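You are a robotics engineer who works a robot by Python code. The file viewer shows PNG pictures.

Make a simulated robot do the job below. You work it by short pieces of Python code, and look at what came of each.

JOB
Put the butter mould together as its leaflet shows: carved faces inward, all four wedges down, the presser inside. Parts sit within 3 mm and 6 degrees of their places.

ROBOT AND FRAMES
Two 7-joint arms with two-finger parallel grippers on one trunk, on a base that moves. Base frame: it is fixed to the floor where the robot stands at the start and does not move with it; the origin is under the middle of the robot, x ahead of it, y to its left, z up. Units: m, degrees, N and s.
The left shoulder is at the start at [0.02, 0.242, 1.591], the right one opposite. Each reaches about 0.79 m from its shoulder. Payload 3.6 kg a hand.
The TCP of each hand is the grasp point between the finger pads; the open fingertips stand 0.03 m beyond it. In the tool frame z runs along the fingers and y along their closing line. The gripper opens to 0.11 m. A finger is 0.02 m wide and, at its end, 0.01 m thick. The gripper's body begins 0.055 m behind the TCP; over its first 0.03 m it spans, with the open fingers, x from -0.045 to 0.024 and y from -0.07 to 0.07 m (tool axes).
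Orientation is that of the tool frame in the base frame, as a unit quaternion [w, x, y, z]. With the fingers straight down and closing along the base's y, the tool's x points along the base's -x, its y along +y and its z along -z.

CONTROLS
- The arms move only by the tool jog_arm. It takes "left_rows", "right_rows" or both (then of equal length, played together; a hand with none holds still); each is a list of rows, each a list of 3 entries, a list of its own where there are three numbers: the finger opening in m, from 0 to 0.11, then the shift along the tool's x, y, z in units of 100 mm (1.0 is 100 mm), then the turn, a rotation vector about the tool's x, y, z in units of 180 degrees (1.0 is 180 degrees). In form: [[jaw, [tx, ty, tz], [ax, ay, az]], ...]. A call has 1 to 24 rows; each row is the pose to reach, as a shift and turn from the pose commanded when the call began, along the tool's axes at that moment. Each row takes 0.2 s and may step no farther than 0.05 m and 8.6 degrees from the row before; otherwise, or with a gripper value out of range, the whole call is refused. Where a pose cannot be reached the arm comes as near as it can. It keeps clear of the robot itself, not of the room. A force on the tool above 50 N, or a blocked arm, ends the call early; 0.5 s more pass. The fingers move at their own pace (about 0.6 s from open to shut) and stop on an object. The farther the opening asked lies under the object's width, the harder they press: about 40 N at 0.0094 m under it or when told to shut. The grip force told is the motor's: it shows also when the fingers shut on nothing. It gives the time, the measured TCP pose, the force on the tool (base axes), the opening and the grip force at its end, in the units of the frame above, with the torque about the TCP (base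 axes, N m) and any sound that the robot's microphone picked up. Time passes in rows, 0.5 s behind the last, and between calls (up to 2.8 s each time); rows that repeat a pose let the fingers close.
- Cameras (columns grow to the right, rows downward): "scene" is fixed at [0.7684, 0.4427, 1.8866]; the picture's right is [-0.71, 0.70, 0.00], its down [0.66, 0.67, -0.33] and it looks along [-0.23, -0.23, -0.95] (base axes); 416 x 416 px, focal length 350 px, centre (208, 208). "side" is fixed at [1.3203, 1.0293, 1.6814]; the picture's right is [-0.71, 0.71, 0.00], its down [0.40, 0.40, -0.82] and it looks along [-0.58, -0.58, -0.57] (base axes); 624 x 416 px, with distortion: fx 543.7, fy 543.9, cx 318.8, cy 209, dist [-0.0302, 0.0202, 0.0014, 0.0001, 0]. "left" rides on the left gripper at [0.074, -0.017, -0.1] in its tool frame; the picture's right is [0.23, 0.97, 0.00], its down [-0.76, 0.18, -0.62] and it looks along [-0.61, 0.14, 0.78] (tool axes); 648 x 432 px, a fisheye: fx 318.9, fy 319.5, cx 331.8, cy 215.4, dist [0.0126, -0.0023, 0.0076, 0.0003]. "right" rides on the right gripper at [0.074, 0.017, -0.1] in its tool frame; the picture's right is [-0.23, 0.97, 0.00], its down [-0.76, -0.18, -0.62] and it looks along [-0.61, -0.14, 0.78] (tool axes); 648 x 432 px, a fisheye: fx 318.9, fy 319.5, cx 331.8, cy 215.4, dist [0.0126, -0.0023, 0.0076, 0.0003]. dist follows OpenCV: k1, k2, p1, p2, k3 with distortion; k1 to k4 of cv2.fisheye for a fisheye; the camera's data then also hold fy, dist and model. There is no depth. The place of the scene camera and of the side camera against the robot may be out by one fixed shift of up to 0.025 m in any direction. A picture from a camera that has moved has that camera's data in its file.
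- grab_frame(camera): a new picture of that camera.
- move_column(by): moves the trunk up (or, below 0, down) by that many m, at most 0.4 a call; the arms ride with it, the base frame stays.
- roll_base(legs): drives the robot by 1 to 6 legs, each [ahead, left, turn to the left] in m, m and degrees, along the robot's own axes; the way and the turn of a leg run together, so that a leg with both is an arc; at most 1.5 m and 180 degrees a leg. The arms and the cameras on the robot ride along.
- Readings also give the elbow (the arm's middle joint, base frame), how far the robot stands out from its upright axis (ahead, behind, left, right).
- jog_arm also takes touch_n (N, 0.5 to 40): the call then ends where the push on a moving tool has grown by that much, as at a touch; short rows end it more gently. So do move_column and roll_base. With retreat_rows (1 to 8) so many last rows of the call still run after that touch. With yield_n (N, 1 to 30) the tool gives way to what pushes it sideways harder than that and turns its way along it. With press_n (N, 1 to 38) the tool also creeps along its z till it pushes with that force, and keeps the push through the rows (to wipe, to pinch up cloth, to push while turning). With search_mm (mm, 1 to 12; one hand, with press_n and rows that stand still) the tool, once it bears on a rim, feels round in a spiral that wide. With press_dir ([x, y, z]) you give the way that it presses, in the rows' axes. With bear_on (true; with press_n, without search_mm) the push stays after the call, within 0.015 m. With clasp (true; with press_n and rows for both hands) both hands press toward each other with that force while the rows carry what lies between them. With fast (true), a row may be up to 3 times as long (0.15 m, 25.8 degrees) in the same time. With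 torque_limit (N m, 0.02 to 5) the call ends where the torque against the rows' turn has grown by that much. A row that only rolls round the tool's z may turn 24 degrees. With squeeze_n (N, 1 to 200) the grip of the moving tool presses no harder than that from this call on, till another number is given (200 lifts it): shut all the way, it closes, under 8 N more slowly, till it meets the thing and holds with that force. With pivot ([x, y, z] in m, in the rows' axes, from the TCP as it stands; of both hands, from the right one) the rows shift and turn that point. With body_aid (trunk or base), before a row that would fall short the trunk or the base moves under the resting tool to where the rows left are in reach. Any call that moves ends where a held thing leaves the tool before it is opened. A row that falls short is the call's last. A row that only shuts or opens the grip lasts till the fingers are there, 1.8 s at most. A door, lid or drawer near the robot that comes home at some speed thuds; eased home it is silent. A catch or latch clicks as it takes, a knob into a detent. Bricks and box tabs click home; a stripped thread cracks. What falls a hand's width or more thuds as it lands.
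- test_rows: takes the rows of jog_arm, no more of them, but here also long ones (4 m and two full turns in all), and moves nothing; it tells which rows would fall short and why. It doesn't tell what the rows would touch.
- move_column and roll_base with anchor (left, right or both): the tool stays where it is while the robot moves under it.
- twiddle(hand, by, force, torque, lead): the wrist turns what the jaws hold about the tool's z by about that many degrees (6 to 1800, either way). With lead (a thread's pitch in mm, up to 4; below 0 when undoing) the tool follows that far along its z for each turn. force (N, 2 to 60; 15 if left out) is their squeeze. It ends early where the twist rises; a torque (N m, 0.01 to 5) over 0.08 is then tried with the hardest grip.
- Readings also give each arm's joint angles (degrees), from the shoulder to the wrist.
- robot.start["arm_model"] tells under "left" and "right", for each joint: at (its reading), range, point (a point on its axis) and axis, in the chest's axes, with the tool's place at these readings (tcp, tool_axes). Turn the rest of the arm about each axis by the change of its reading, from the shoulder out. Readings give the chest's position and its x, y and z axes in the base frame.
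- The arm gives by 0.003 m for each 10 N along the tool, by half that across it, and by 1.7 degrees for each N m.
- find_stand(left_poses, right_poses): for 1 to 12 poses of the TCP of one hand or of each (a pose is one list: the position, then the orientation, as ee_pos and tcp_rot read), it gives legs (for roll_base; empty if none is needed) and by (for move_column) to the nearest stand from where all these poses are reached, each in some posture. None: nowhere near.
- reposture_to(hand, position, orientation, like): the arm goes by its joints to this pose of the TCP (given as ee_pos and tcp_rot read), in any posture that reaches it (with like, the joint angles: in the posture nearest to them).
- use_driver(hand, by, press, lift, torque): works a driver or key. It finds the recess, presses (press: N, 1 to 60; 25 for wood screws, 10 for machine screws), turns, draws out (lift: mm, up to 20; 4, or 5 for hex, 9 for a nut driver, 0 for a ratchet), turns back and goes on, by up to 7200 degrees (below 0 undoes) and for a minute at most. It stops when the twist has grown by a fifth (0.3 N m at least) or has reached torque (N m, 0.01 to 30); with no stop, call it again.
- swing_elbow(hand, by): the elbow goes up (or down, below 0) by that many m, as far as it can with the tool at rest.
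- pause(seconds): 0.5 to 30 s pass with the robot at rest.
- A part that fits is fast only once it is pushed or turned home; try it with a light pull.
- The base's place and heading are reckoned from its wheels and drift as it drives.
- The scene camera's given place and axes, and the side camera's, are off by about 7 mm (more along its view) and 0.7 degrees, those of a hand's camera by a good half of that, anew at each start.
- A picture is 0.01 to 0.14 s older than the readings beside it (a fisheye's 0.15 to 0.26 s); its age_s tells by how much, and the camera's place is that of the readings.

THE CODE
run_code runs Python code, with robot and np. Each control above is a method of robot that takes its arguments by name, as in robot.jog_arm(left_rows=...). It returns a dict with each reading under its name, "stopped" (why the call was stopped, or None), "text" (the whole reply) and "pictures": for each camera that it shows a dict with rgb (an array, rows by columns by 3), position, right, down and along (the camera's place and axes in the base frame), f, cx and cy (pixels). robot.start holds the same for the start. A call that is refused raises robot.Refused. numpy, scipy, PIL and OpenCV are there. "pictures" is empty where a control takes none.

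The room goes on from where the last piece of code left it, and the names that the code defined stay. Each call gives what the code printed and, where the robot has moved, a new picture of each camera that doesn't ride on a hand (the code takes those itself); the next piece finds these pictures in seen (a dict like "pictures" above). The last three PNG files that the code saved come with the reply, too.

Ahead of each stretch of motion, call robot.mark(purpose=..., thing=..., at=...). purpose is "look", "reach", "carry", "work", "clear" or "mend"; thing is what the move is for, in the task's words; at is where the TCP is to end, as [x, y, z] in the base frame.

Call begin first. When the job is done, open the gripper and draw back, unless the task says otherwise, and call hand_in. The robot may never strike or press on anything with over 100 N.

Request:
begin()

```text
The code runs in /workdir/runs/start0.
time_s: 0.0
left_ee_pos: [0.3917, 0.233, 1.1287]
left_tcp_rot: [0.0, 0.0, 1.0, 0.0]
left_contact_force: [0.1, -0.2, -0.2]
left_ft_torque: [-0.02, -0.01, 0.0]
left_width: 0.1104
left_grip_force: 0.1
left_joint angles: [11.3, 9.8, -11.9, 91.8, 56.2, -125.6, 56.5]
left_elbow: [0.1078, 0.2885, 1.2924]
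right_ee_pos: [0.3345, -0.1003, 1.1282]
right_tcp_rot: [0.0, 0.0, 1.0, 0.0]
right_contact_force: [0.2, 0.3, -0.6]
right_ft_torque: [0.02, -0.02, 0.03]
right_width: 0.1099
right_grip_force: 0.2
right_joint angles: [4.1, -3.7, -22.9, 97.9, 44.8, -129.5, 69.4]
right_elbow: [0.0695, -0.209, 1.2826]
trunk travel left (down, up): [-0.704, 0.059]
robot x, y, heading: [-0.0008, -0.001, -0.1]
stands out: [0.451, 0.27, 0.349, 0.298]
chest position: [0.0011, -0.001, 1.5907]
chest axes: [[1.0, 0.0, -0.0013], [0.0, 1.0, -0.0001], [0.0013, 0.0001, 1.0]]
at 0 s; pictures: scene, side
```

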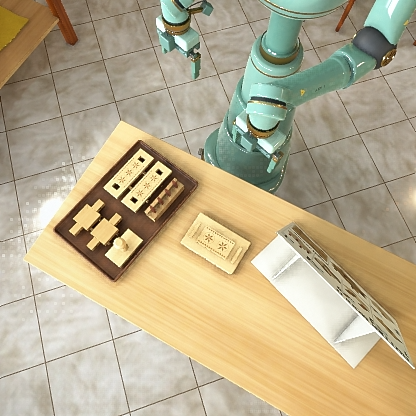

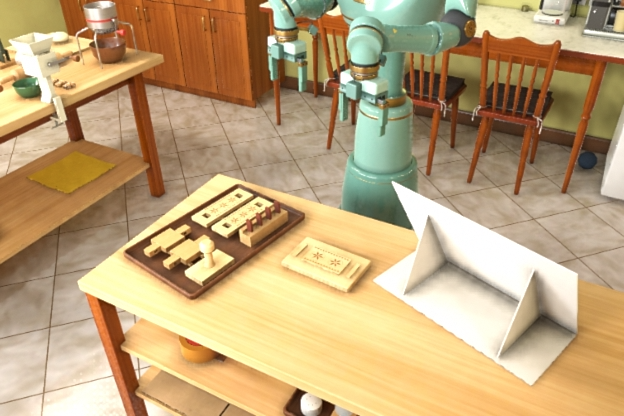

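```python
from PIL import Image
import cv2, json
print(robot.start.keys())
for k,v in robot.start.items():
    if k not in('pictures','text'): print(k, v)
P={}
for c in ['left','right','scene','side']:
    r=robot.grab_frame(camera=c)
    p=r['pictures'][c]; P[c]=p
    print(c,{k:v for k,v in p.items() if k!='rgb'})
def save(a,name,s=1):
    im=Image.fromarray(a)
    if s!=1: im=im.resize((int(im.width*s),int(im.height*s)),Image.BICUBIC)
    im.save(name)
save(P['left']['rgb'],'l.png',2);save(P['right']['rgb'],'r.png',2);save(P['scene']['rgb'],'s.png',3)
```

```text
dict_keys(['stopped', 'text', 'time_s', 'left_ee_pos', 'left_tcp_rot', 'left_contact_force', 'left_ft_torque', 'left_width', 'left_grip_force', 'left_joint angles', 'left_elbow', 'right_ee_pos', 'right_tcp_rot', 'right_contact_force', 'right_ft_torque', 'right_width', 'right_grip_force', 'right_joint angles', 'right_elbow', 'trunk travel left (down, up)', 'robot x, y, heading', 'stands out', 'chest position', 'chest axes', 'pictures', 'arm_model'])
stopped None
time_s 0.0
left_ee_pos [0.3917, 0.233, 1.1287]
left_tcp_rot [0.0, 0.0, 1.0, 0.0]
left_contact_force [0.1, -0.2, -0.2]
left_ft_torque [-0.02, -0.01, 0.0]
left_width 0.1104
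left_grip_force 0.1
left_joint angles [11.3, 9.8, -11.9, 91.8, 56.2, -125.6, 56.5]
left_elbow [0.1078, 0.2885, 1.2924]
right_ee_pos [0.3345, -0.1003, 1.1282]
right_tcp_rot [0.0, 0.0, 1.0, 0.0]
right_contact_force [0.2, 0.3, -0.6]
right_ft_torque [0.02, -0.02, 0.03]
right_width 0.1099
right_grip_force 0.2
right_joint angles [4.1, -3.7, -22.9, 97.9, 44.8, -129.5, 69.4]
right_elbow [0.0695, -0.209, 1.2826]
trunk travel left (down, up) [-0.704, 0.059]
robot x, y, heading [-0.0008, -0.001, -0.1]
stands out [0.451, 0.27, 0.349, 0.298]
chest position [0.0011, -0.001, 1.5907]
chest axes [[1.0, 0.0, -0.0013], [0.0, 1.0, -0.0001], [0.0013, 0.0001, 1.0]]
arm_model {'left': {'at': [11.31, 9.8, -11.95, 91.78, 56.19, -125.6, 56.52], 'range': [[-66.0, 170.0], [-23.0, 147.0], [-147.0, 147.0], [2.0, 144.0], [-164.0, 164.0], [-164.0, 164.0], [-172.0, 172.0]], 'point': [[0.0196, 0.1736, 0.0003], [0.0196, 0.2416, 0.0003], [0.0377, 0.2576, -0.0902], [0.1081, 0.2888, -0.2966], [0.2031, 0.2743, -0.3073], [0.3911, 0.2333, -0.2706], [0.3911, 0.2333, -0.3256]], 'axis': [[0.0, -1.0, -0.0001], [0.9805, 0.0, 0.1965], [-0.1936, -0.1703, 0.9662], [-0.1703, -0.964, -0.2041], [-0.9597, 0.2092, -0.1876], [-0.7229, -0.4777, 0.4992], [-0.0014, 0.0, 1.0]], 'slides': [False, False, False, False, False, False, False], 'tcp': [0.3913, 0.2333, -0.4606], 'tool_axes': [[-1.0, 0.0, -0.0014], [0.0, 1.0, 0.0], [0.0014, 0.0, -1.0]]}, 'right': {'at': [4.11, -3.65, -22.89, 97.94, 44.84, -129.5, 69.37], 'range': [[-66.0, 170.0], [-23.0, 147.0], [-147.0, 147.0], [2.0, 144.0], [-164.0, 164.0], [-164.0, 164.0], [-172.0, 172.0]], 'point': [[0.0196, -0.1738, 0.0002], [0.0196, -0.2418, 0.0002], [0.0263, -0.2358, -0.0929], [0.0687, -0.2106, -0.3077], [0.1573, -0.1726, -0.3151], [0.3332, -0.099, -0.2705], [0.3333, -0.099, -0.3255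]], 'axis': [[0.0, -1.0, -0.0001], [-0.9974, 0.0, -0.0719], [0.0717, 0.0637, -0.9954], [0.3921, -0.9194, -0.0306], [0.8984, 0.3756, 0.2275], [0.8108, -0.3054, -0.4993], [0.0009, -0.0003, -1.0]], 'slides': [False, False, False, False, False, False, False], 'tcp': [0.3334, -0.0991, -0.4605], 'tool_axes': [[-1.0, 0.0001, -0.0009], [0.0001, 1.0, -0.0003], [0.0009, -0.0003, -1.0]]}}
left {'position': array([0.3189, 0.2168, 1.2306]), 'right': array([-2.266e-01,  9.739e-01, -8.000e-04]), 'down': array([0.7621, 0.1779, 0.6224]), 'along': array([ 0.6064,  0.1404, -0.7827]), 'f': 318.9, 'cx': 331.8, 'cy': 215.4, 'fy': 319.5, 'dist': array([ 0.0126, -0.0023,  0.0076,  0.0003]), 'model': 'fisheye', 'age_s': 0.233}
right {'position': array([ 0.2604, -0.0816,  1.2305]), 'right': array([2.260e-01, 9.741e-01, 2.000e-04]), 'down': array([ 0.762 , -0.177 ,  0.6229]), 'along': array([ 0.6068, -0.1406, -0.7823]), 'f': 318.9, 'cx': 331.8, 'cy': 215.4, 'fy': 319.5, 'dist': array([ 0.0126, -0.0023,  0.0076,  0.0003]), 'model': 'fisheye', 'age_s': 0.248}
scene {'position': array([0.7684, 0.4427, 1.8866]), 'right': array([-0.7107,  0.7035,  0.    ]), 'down': array([ 0.6649,  0.6718, -0.3264]), 'along': array([-0.2296, -0.232 , -0.9452]), 'f': 350.5, 'cx': 208.0, 'cy': 208.0, 'age_s': 0.04}
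side {'position': array([1.3203, 1.0293, 1.6814]), 'right': array([-0.7064,  0.7078,  0.    ]), 'down': array([ 0.4011,  0.4004, -0.8239]), 'along': array([-0.5831, -0.582 , -0.5668]), 'f': 543.7, 'cx': 318.8, 'cy': 209.0, 'fy': 543.9, 'dist': array([-0.0302,  0.0202,  0.0014,  0.0001,  0.    ]), 'model': 'radial', 'age_s': 0.052}
at 0 s; pictures: l.png, r.png, s.png
```

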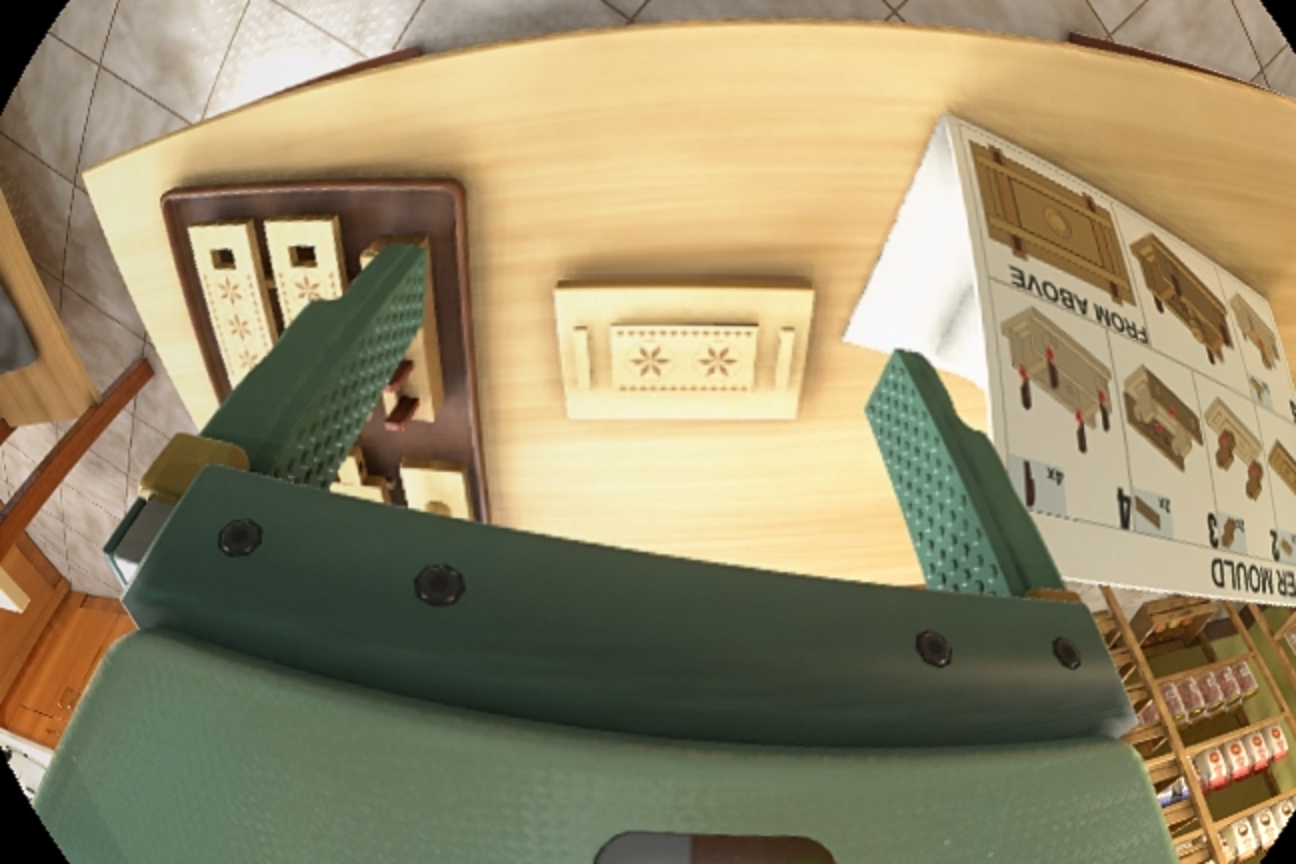

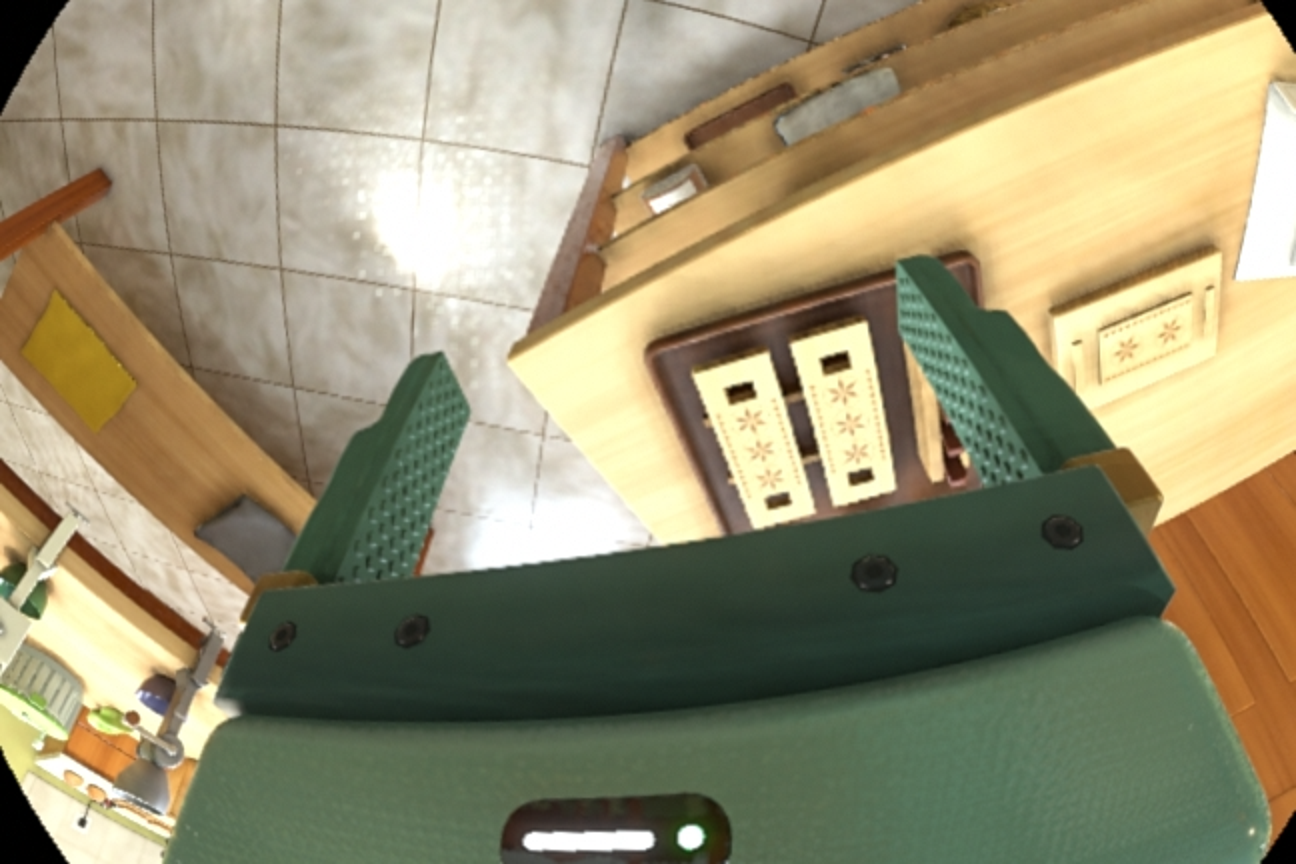

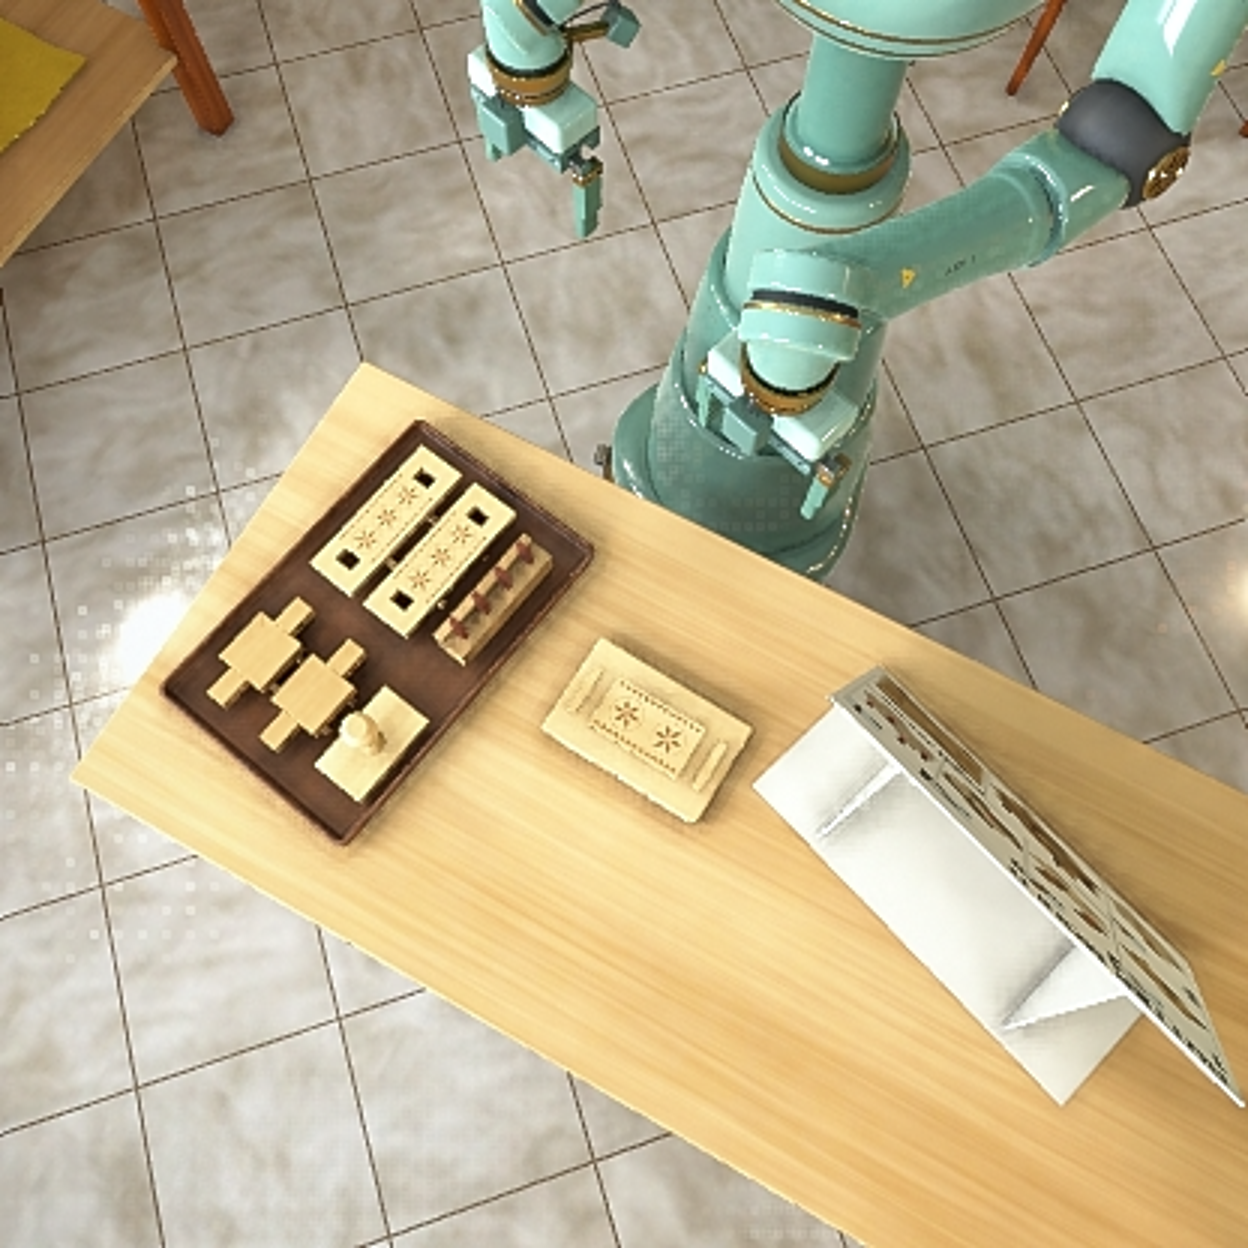

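```python
from scipy.spatial.transform import Rotation as Rot
def Rcam(p):
    R=np.array([p['right'],p['down'],p['along']],float).T
    u,s,vt=np.linalg.svd(R); return u@vt
def proj(p,X):
    X=np.asarray(X,float); sh=X.shape[:-1]; X=X.reshape(-1,3)
    c=(X-p['position'])@Rcam(p)
    f=p['f'];fy=p.get('fy',f); m=p.get('model')
    if m=='fisheye':
        r=np.hypot(c[:,0],c[:,1]); th=np.arctan2(r,c[:,2]); k=p['dist']
        td=th*(1+k[0]*th**2+k[1]*th**4+k[2]*th**6+k[3]*th**8)
        s=td/np.maximum(r,1e-12); x=c[:,0]*s;y=c[:,1]*s
    else:
        x=c[:,0]/c[:,2];y=c[:,1]/c[:,2]
        if m=='radial':
            k1,k2,p1,p2,k3=p['dist'];r2=x*x+y*y;q=1+k1*r2+k2*r2**2+k3*r2**3
            x,y=x*q+2*p1*x*y+p2*(r2+2*x*x),y*q+p1*(r2+2*y*y)+2*p2*x*y
    return np.stack([f*x+p['cx'],fy*y+p['cy']],-1).reshape(sh+(2,))
def ray(p,uv):
    uv=np.asarray(uv,float); f=p['f'];fy=p.get('fy',f); m=p.get('model')
    x=(uv[0]-p['cx'])/f;y=(uv[1]-p['cy'])/fy
    if m=='fisheye':
        td=np.hypot(x,y);k=p['dist'];th=td
        for i in range(20): th=td/(1+k[0]*th**2+k[1]*th**4+k[2]*th**6+k[3]*th**8)
        d=np.array([x/max(td,1e-12)*np.sin(th),y/max(td,1e-12)*np.sin(th),np.cos(th)])
    else:
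        if m=='radial':
            k1,k2,p1,p2,k3=p['dist'];x0,y0=x,y
            for i in range(20):
                r2=x*x+y*y;q=1+k1*r2+k2*r2**2+k3*r2**3
                x,y=(x0-2*p1*x*y-p2*(r2+2*x*x))/q,(y0-p1*(r2+2*y*y)-2*p2*x*y)/q
        d=np.array([x,y,1.]);d/=np.linalg.norm(d)
    return Rcam(p)@d
def onz(p,uv,z):
    d=ray(p,uv); return p['position']+d*(z-p['position'][2])/d[2]
def tri(obs):
    A=np.zeros((3,3));b=np.zeros(3)
    for p,uv in obs:
        d=ray(p,uv);M=np.eye(3)-np.outer(d,d);A+=M;b+=M@p['position']
    X=np.linalg.solve(A,b)
    return X,[np.round(proj(p,X)-np.array(uv),1) for p,uv in obs]
def warp(p,o,ex,ey,w,h,res):
    u,v=np.meshgrid(np.arange(w),np.arange(h))
    X=np.array(o)+u[...,None]*res*np.array(ex)+v[...,None]*res*np.array(ey)
    uv=proj(p,X).astype(np.float32)
    return cv2.remap(p['rgb'],uv[...,0],uv[...,1],cv2.INTER_CUBIC)
def view(p,uv,fov=40,size=1000,up=(0,0,1)):
    d=ray(p,uv); r=np.cross(d,up); r/=np.linalg.norm(r); dn=np.cross(d,r)
    s=np.tan(np.radians(fov/2))
    return warp(p,p['position']+d-s*r-s*dn,r,dn,size,size,2*s/size)
def crop(p,x0,y0,x1,y1,s,name=None):
    a=p['rgb'][y0:y1,x0:x1]
    a=cv2.resize(a,None,fx=s,fy=s,interpolation=cv2.INTER_CUBIC)
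    if name: save(a,name)
    return a
save(view(P['left'],(555,190),55,1200),'a.png')
crop(P['side'],110,170,400,310,5,'b.png')
crop(P['scene'],45,130,260,290,6,'c.png')
print(tri([(P['left'],(556/2,285/2)),(P['right'],(1052/2,315/2)),(P['scene'],(602/3,640/3)),(P['side'],(307,238))]))
print(tri([(P['left'],(85/2,175/2)),(P['right'],(510/2,360/2)),(P['scene'],(363/3,363/3)),(P['side'],(219,174))]))
```

```text
(array([0.53510726, 0.18543174, 0.80469009]), [array([0.3, 1.2]), array([-1.4, -4. ]), array([2.7, 2.4]), array([-4.2, -2.9])])
(array([ 0.49213356, -0.26584176,  0.79563899]), [array([0.3, 0.2]), array([-1.3, -2.6]), array([2.9, 2.5]), array([-3.8, -2.8])])
at 0 s; pictures: a.png, b.png, c.png
```

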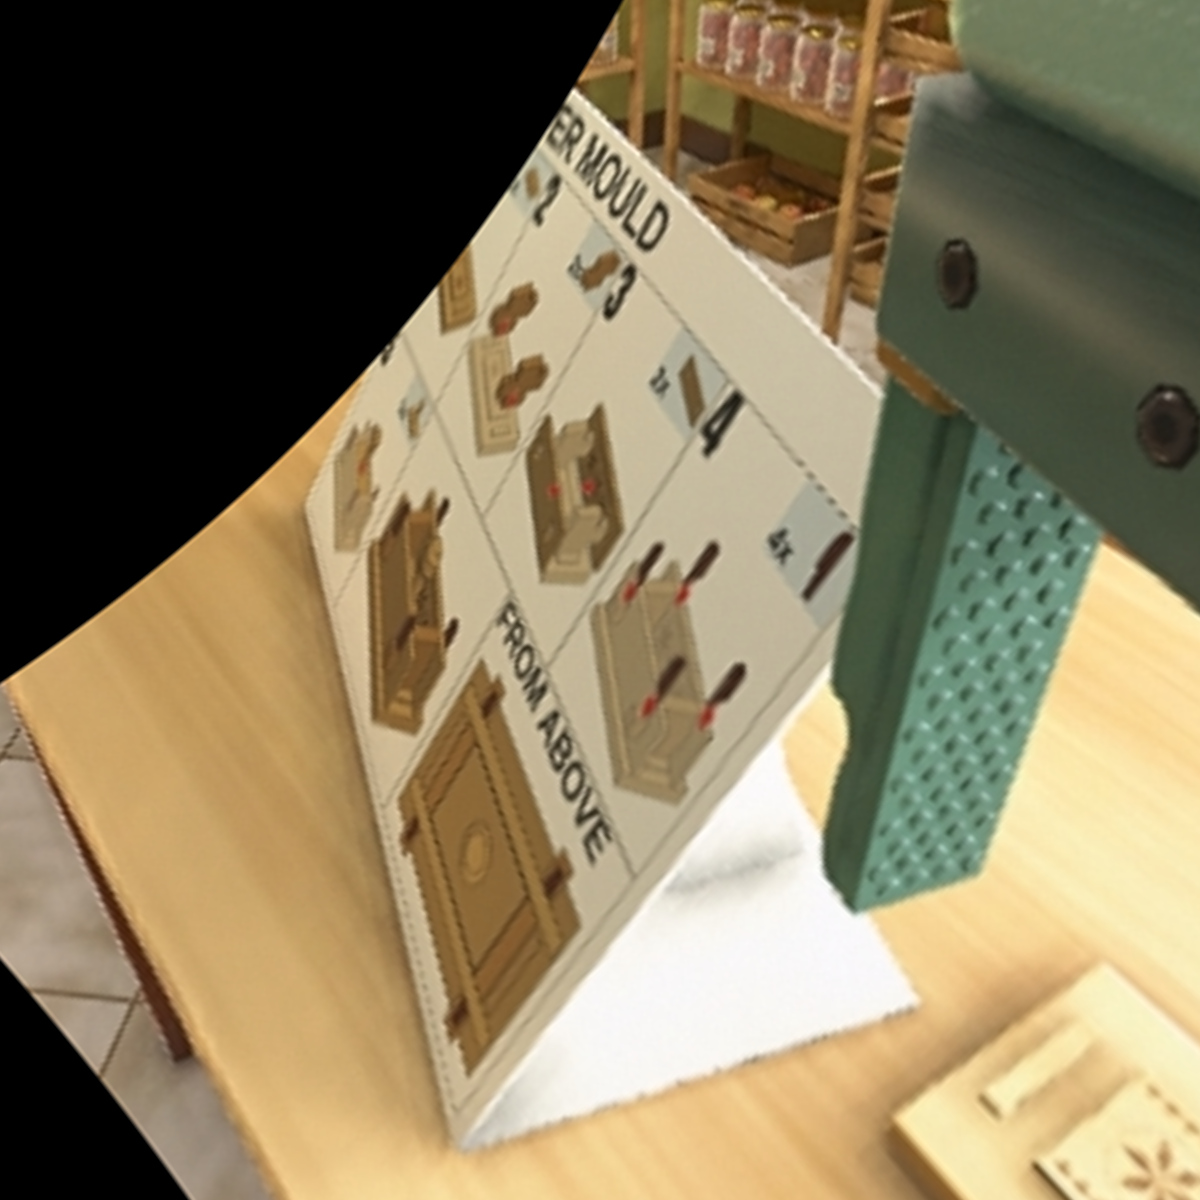

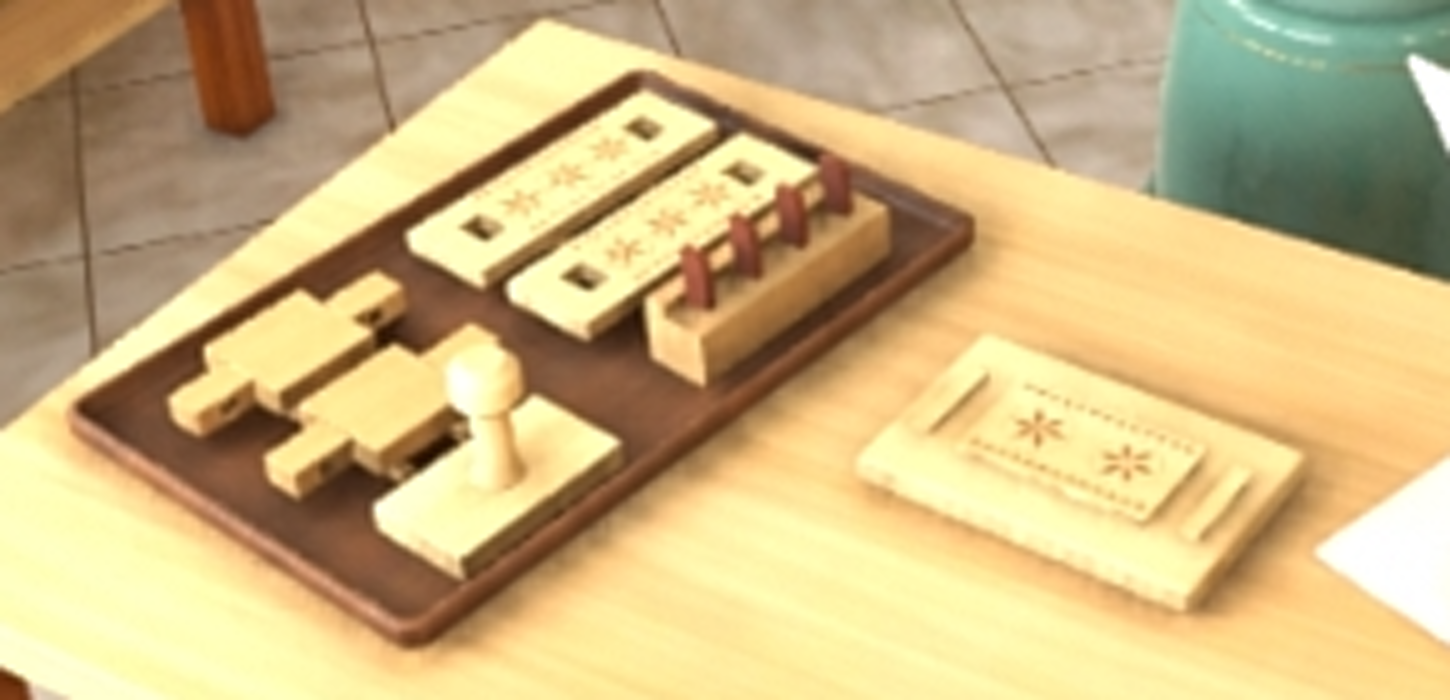

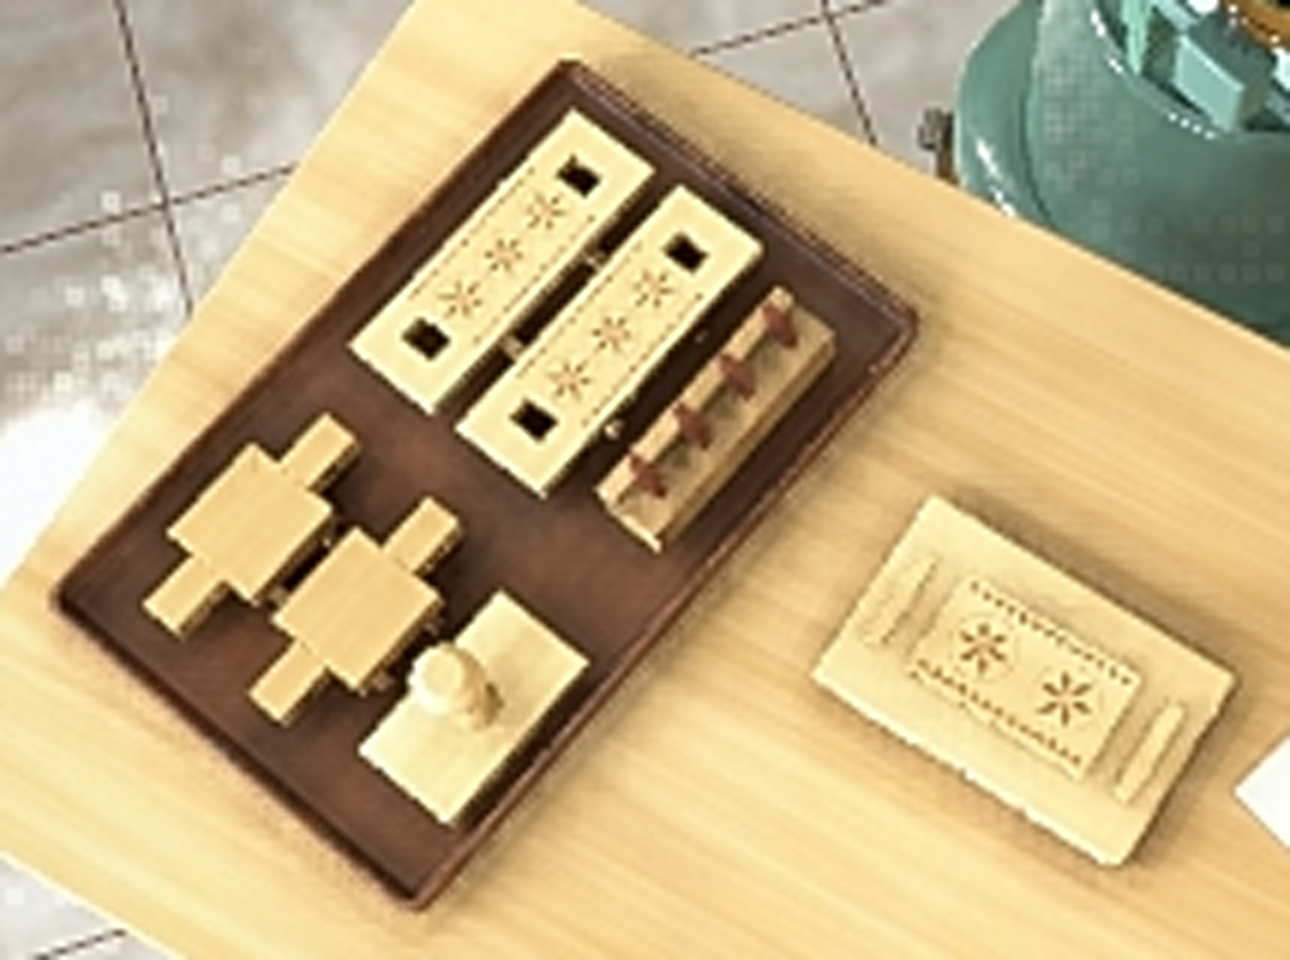

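```python
A,e=tri([(P['scene'],(830/3,695/3)),(P['side'],(392,181))]);print(A,e)
B,e=tri([(P['scene'],(1243/3,1105/3)),(P['side'],(578,273))]);print(B,e)
C=onz(P['left'],(948/2,115/2),0.795);print(C)
print(onz(P['side'],(577,333),0.795))
ex=A-B;ex[2]=0;L=np.linalg.norm(ex);ex/=L
ey=C-A;ey-=ex*(ey@ex);H=np.linalg.norm(ey);ey/=H
print(L,H,ex,ey)
a=warp(P['left'],C-ex*(L+.01)-ey*(H+.01),ex,ey,1500,1100,0.00035);save(a,'a.png')
```

```text
[0.47906802 0.40709014 1.04376182] [array([ 4., -0.]), array([-4.3,  0.6])]
[0.49368581 0.83323315 1.04167151] [array([7.3, 1.2]), array([-8.1,  2.2])]
[0.33690349 0.42479693 0.795     ]
[0.34780428 0.8507925  0.795     ]
0.42639365417265157 0.2867791947510324 [-0.03428238 -0.99941219  0.        ] [-0.49726105  0.01705732 -0.86743328]
at 0 s; pictures: a.png
```

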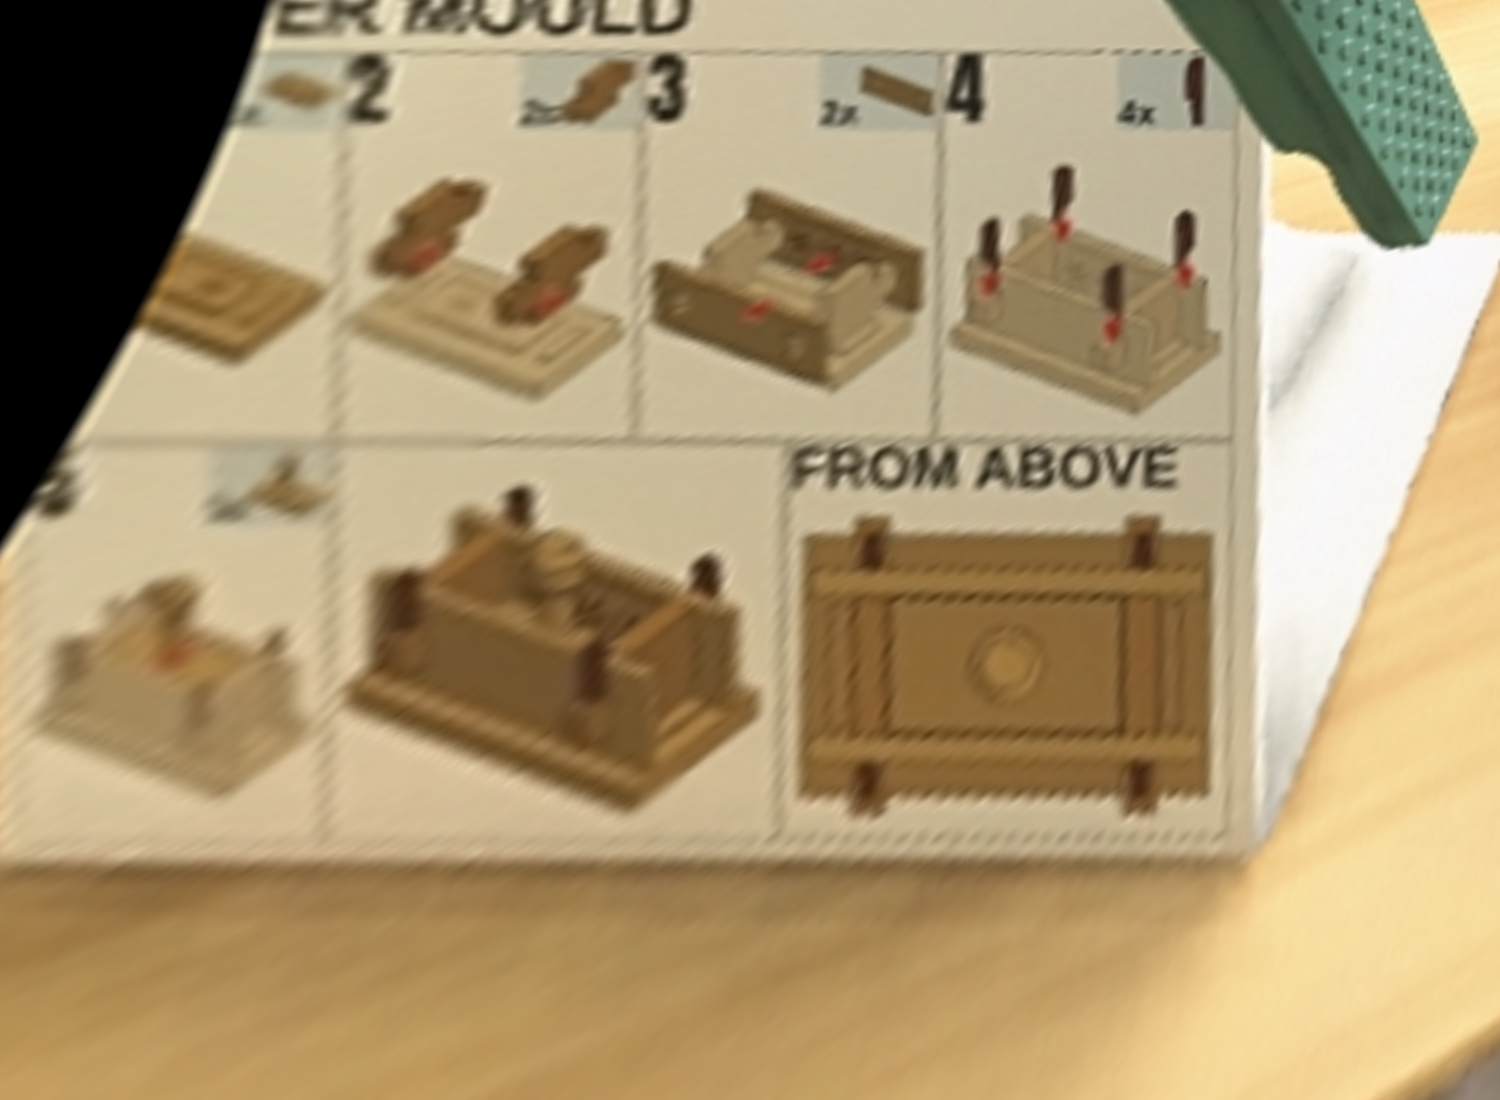

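```python
crop(P['left'],265,125,420,220,9,'a.png')
crop(P['right'],310,110,510,280,7,'b.png')
crop(P['left'],70,80,260,270,7,'c.png')
r2=robot.grab_frame(camera='left')['pictures']['left']
print(np.abs(r2['rgb'].astype(int)-P['left']['rgb']).mean())
```

```text
10.43503276939491
at 0 s; pictures: a.png, b.png, c.png
```

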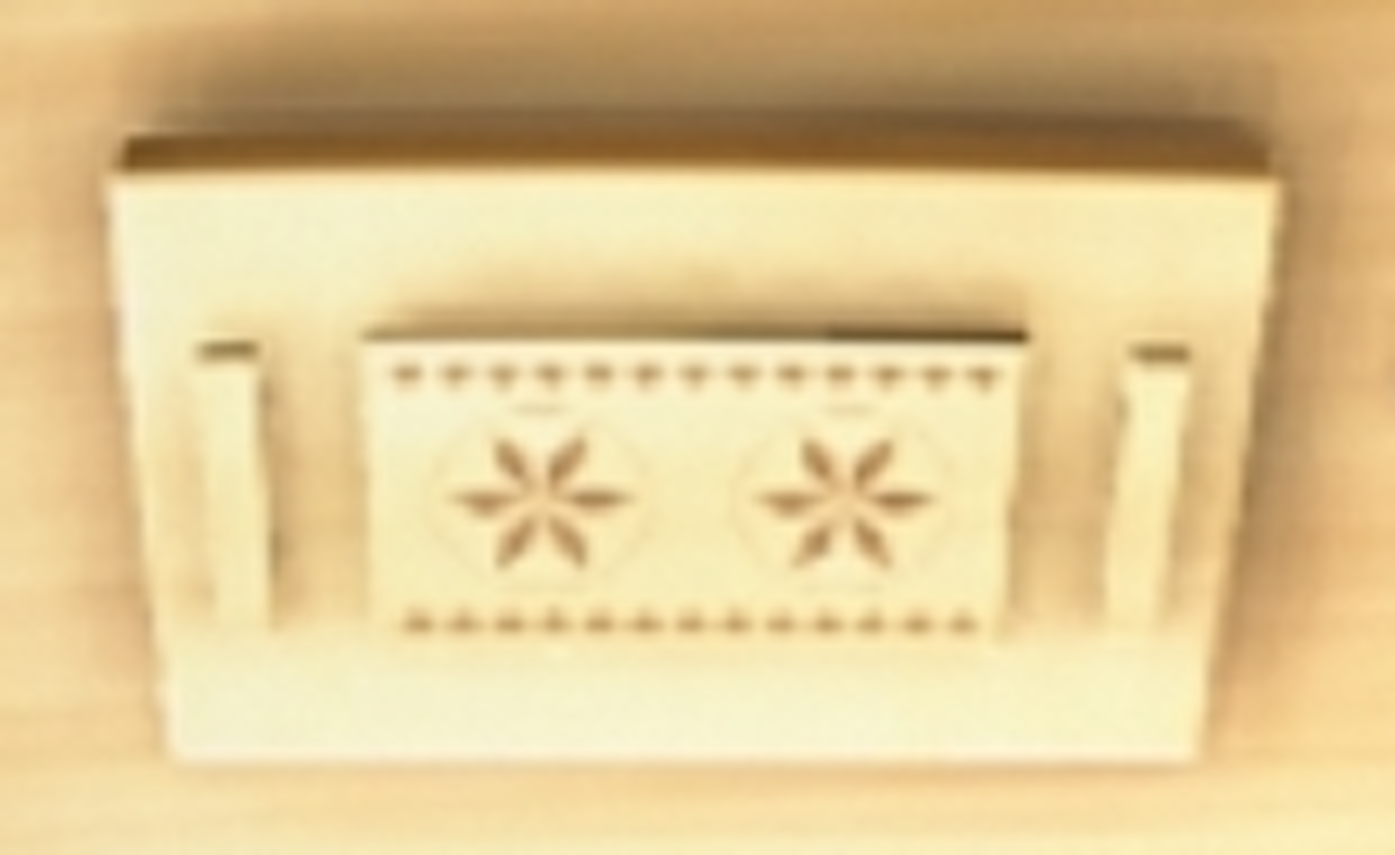

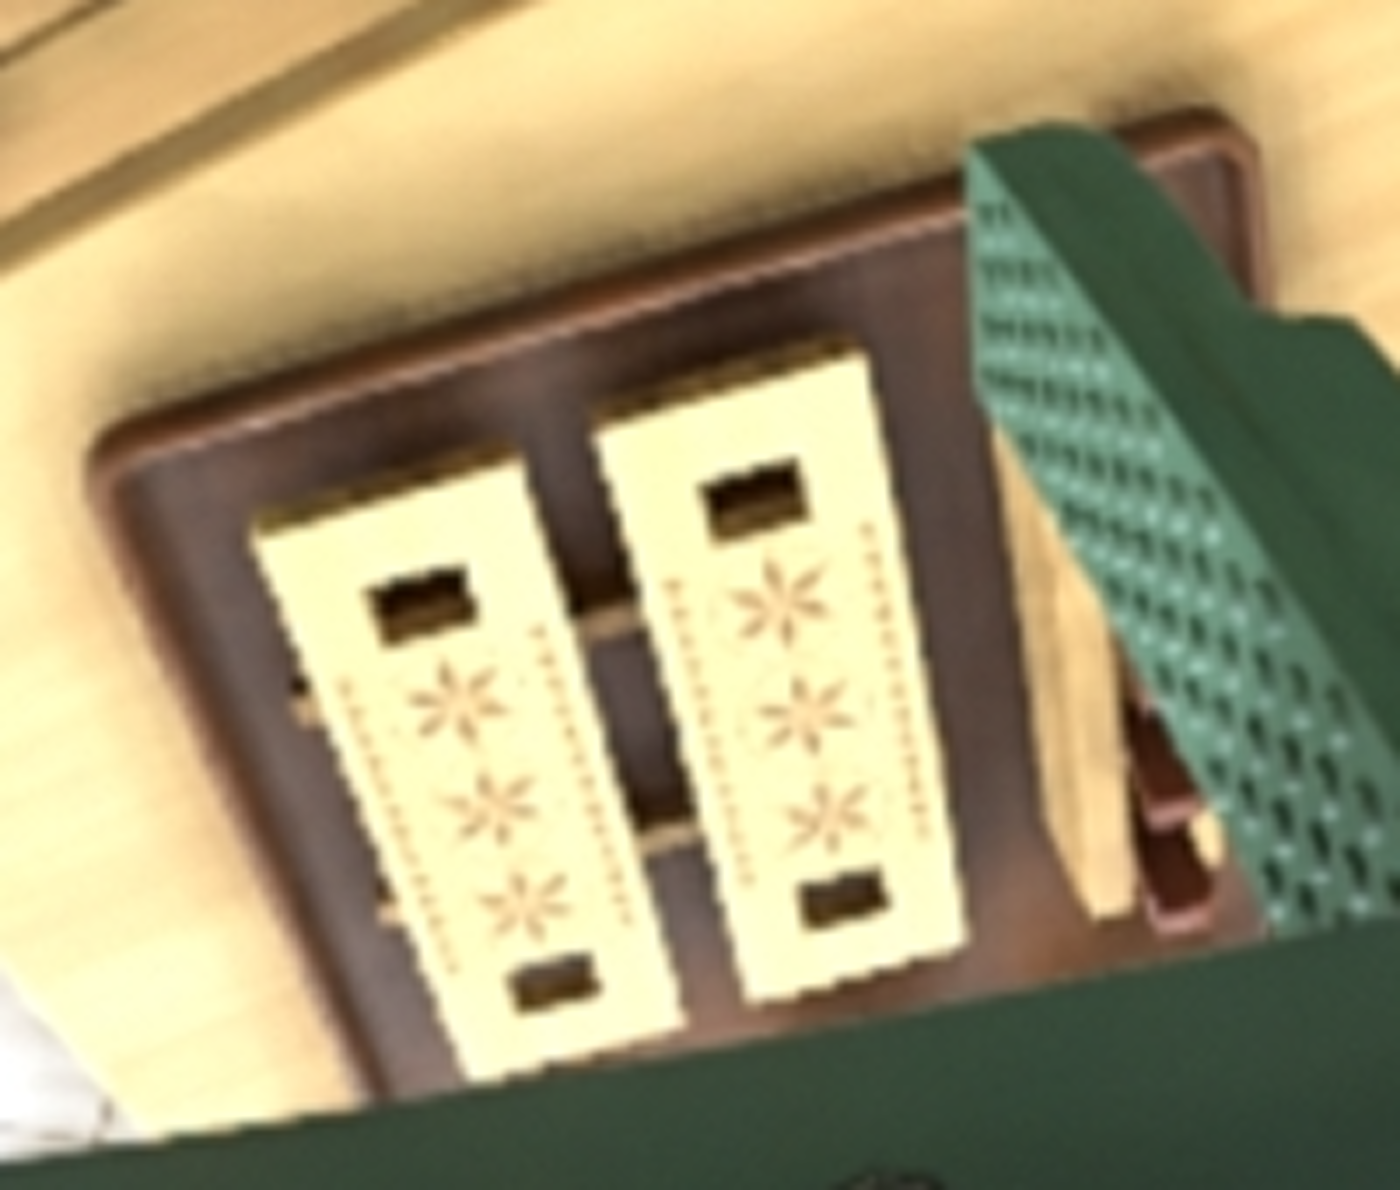

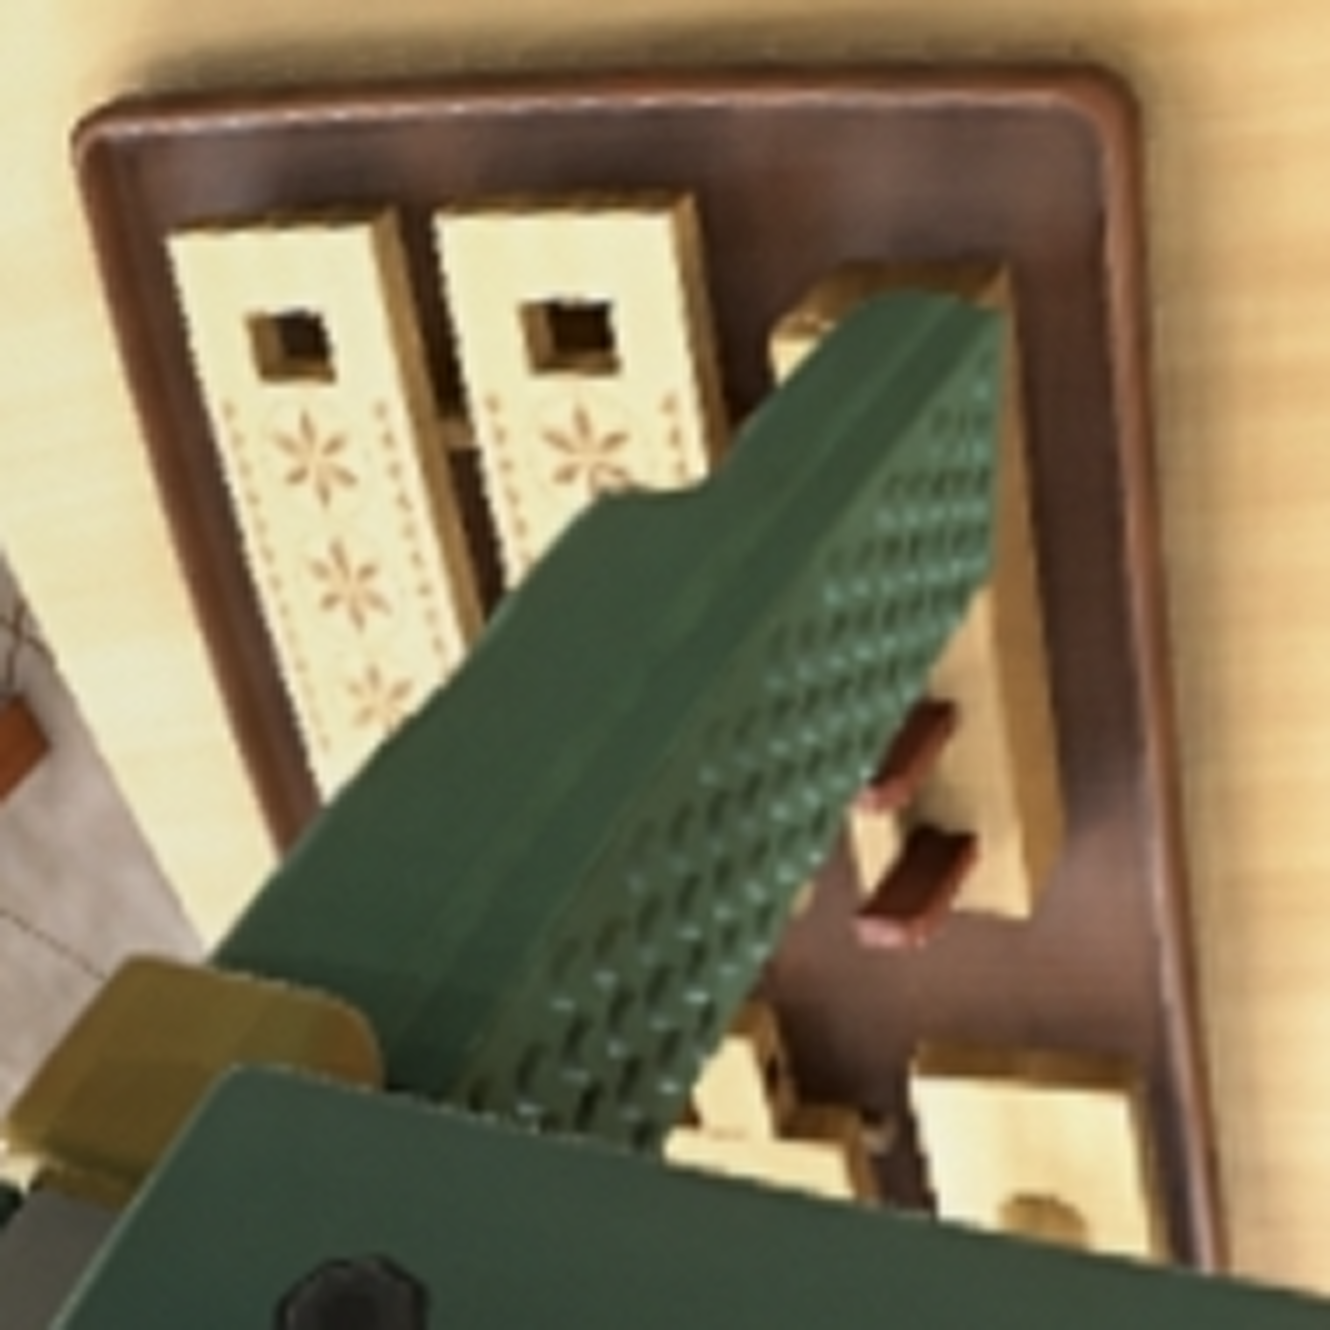

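```python
def grab(c,n=6):
    ps=[robot.grab_frame(camera=c)['pictures'][c] for i in range(n)]
    p=dict(ps[-1]); p['rgb']=np.mean([q['rgb'].astype(float) for q in ps],0).round().astype(np.uint8); return p
P0={c:grab(c,8) for c in P}
def warp(p,o,ex,ey,w,h,res):
    u,v=np.meshgrid(np.arange(w)+.5,np.arange(h)+.5)
    X=np.array(o)+u[...,None]*res*np.array(ex)+v[...,None]*res*np.array(ey)
    uv=(proj(p,X)-0.5).astype(np.float32)
    return cv2.remap(p['rgb'],uv[...,0],uv[...,1],cv2.INTER_CUBIC)
La=lambda u,v:('left',(265+u/9,125+v/9)); Lc=lambda u,v:('left',(70+u/7,80+v/7)); L2=lambda u,v:('left',(u/2,v/2))
Rb=lambda u,v:('right',(310+u/7,110+v/7)); R2=lambda u,v:('right',(u/2,v/2))
Sc=lambda u,v:('scene',(45+u/6,130+v/6)); S3=lambda u,v:('scene',(u/3,v/3)); Sb=lambda u,v:('side',(110+u/5,170+v/5)); S1=lambda u,v:('side',(u,v))
OB0={
'b_nr':[La(108,178),R2(1050,316),Sc(933,495),Sb(983,335)],
'b_nl':[La(1281,182),R2(1221,255),Sc(1237,678),Sb(1303,455)],
'b_fl':[La(1197,762),R2(1216,353),Sc(1112,865),Sb(1187,592)],
'b_fr':[La(172,762),Sc(812,676),Sb(857,460)],
'ros1':[La(541,499),R2(1127,350),Sc(985,648),Sb(1040,428)],
'ros2':[La(846,500),R2(1170,331),Sc(1067,698),Sb(1127,464)],
'A_nr':[Lc(166,237),Rb(251,538),Sc(572,110),Sb(645,92)],
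'A_nl':[Lc(371,224),Rb(523,460),Sc(653,168),Sb(716,126)],
'A_fr':[Rb(471,1083),Sc(350,349),Sb(405,236)],
'A_fl':[Rb(686,1024),Sc(431,412),Sb(483,272)],
'B_nr':[Lc(435,213),Rb(594,432),Sc(680,187),Sb(740,133)],
'B_nl':[Lc(673,208),Rb(865,351),Sc(762,248)],
'B_fr':[Rb(748,1003),Sc(456,430),Sb(507,289)],
'B_fl':[Rb(969,941),Sc(541,494),Sb(587,323)],
'A_r1':[Lc(316,458),Rb(459,703),Sc(545,211),Sb(610,150)],
'A_r2':[Lc(349,585),Rb(493,808),Sc(503,256),Sb(567,176)],
'A_r3':[Lc(380,699),Rb(526,906),Sc(461,301),Sb(521,203)],
'B_r1':[Lc(586,452),Rb(781,603),Sc(654,289),Sb(710,194)],
'B_r2':[Rb(806,716),Sc(612,334),Sb(668,222)],
'B_r3':[Rb(829,819),Sc(570,380),Sb(622,251)],
'tab':[L2(84,174),R2(509,360),S3(363,362),Sb(545,18)],
'stand':[L2(844,341),R2(1236,279),S3(752,785),Sb(1314,551)],
'w4':[Lc(893,935),Rb(1183,917),Sc(641,472),Sb(692,250)],
'w3':[Rb(1172,808),Sc(686,418),Sb(741,218)],
'P_nr':[Lc(910,1076),Sc(502,591)],
'P_nl':[Lc(1133,1088),Sc(588,660),Sb(622,445)],
'P_fl':[Sc(446,825),Sb(462,558)],
'P_fr':[Sc(358,748),Sb(374,510)],
'E2_n':[Lc(841,1146),Sc(440,592)],
'blk_fl':[Lc(1030,915),Sc(657,550),Sb(700,338)],
}
from scipy.optimize import least_squares
def adj(p,x):
    q=dict(p);R=Rot.from_rotvec(x[3:6]).as_matrix()@Rcam(p)
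    q['position']=p['position']+x[:3];q['right'],q['down'],q['along']=R.T;return q
cams=['left','right','scene','side'];names=list(OB0)
X0=np.array([tri([(P0[c],uv) for c,uv in OB0[n]])[0] for n in names])
def res(x):
    Q={c:adj(P0[c],x[6*i:6*i+6]) for i,c in enumerate(cams)};X=x[24:].reshape(-1,3);r=[]
    for n,Xi in zip(names,X):
        for c,uv in OB0[n]: r+=list((proj(Q[c],Xi)-uv)/0.4)
    for i,c in enumerate(cams):
        s=(0.003,0.005) if i<2 else (0.015,0.01)
        r+=list(x[6*i:6*i+3]/s[0])+list(x[6*i+3:6*i+6]/s[1])
    z=lambda L:np.array([X[names.index(n),2] for n in L])
    for L in (['b_nr','b_nl','b_fl','b_fr'],[n for n in names if n[:2] in('A_','B_')],['tab','stand']): r+=list((z(L)-z(L).mean())/0.0005)
    return np.array(r)
s=least_squares(res,np.r_[np.zeros(24),X0.ravel()],loss='soft_l1')
print(s.x[:24].reshape(4,6).round(4),np.sqrt(np.mean(s.fun**2)))
Q0={c:adj(P0[c],s.x[6*i:6*i+6]) for i,c in enumerate(cams)}
for n,Xi in zip(names,s.x[24:].reshape(-1,3)): print(n,Xi.round(4))
```

```text
[[ 0.0029  0.0009 -0.0016 -0.0098 -0.0034  0.0002]
 [-0.0025 -0.0001  0.0008 -0.0059 -0.0007  0.0029]
 [ 0.0001 -0.0093  0.0137  0.0179  0.001   0.0006]
 [-0.0033 -0.0183  0.0074 -0.0029 -0.0015  0.0003]] 0.8466744953234653
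b_nr [0.5344 0.1811 0.8165]
b_nl [0.4915 0.3644 0.8167]
b_fl [0.6048 0.3908 0.8168]
b_fr [0.6494 0.2089 0.8167]
ros1 [0.5746 0.2621 0.8242]
ros2 [0.563  0.3115 0.8233]
A_nr [ 0.5225 -0.1225  0.8287]
A_nl [ 0.5148 -0.0625  0.8287]
A_fr [ 0.7054 -0.0987  0.8284]
A_fl [ 0.6963 -0.0396  0.8286]
B_nr [ 0.5109 -0.0458  0.8285]
B_nl [0.5027 0.0139 0.8286]
B_fr [ 0.6933 -0.0223  0.8282]
B_fl [0.6845 0.0374 0.8286]
A_r1 [ 0.5756 -0.0853  0.829 ]
A_r2 [ 0.6093 -0.0813  0.8288]
A_r3 [ 0.6428 -0.0776  0.8287]
B_r1 [ 0.5633 -0.0093  0.8289]
B_r2 [ 0.5977 -0.0044  0.8289]
B_r3 [ 0.6319 -0.      0.8289]
tab [ 0.4923 -0.2652  0.805 ]
stand [0.5307 0.4065 0.8051]
w4 [0.6436 0.0792 0.8728]
w3 [0.6063 0.0728 0.8735]
P_nr [0.7346 0.063  0.8245]
P_nl [0.7273 0.1221 0.8205]
P_fl [0.8345 0.1365 0.8235]
P_fr [0.8418 0.0726 0.8185]
E2_n [0.7584 0.044  0.8321]
blk_fl [0.6595 0.1016 0.8395]
at 0 s; pictures: none, as the robot has not moved
```

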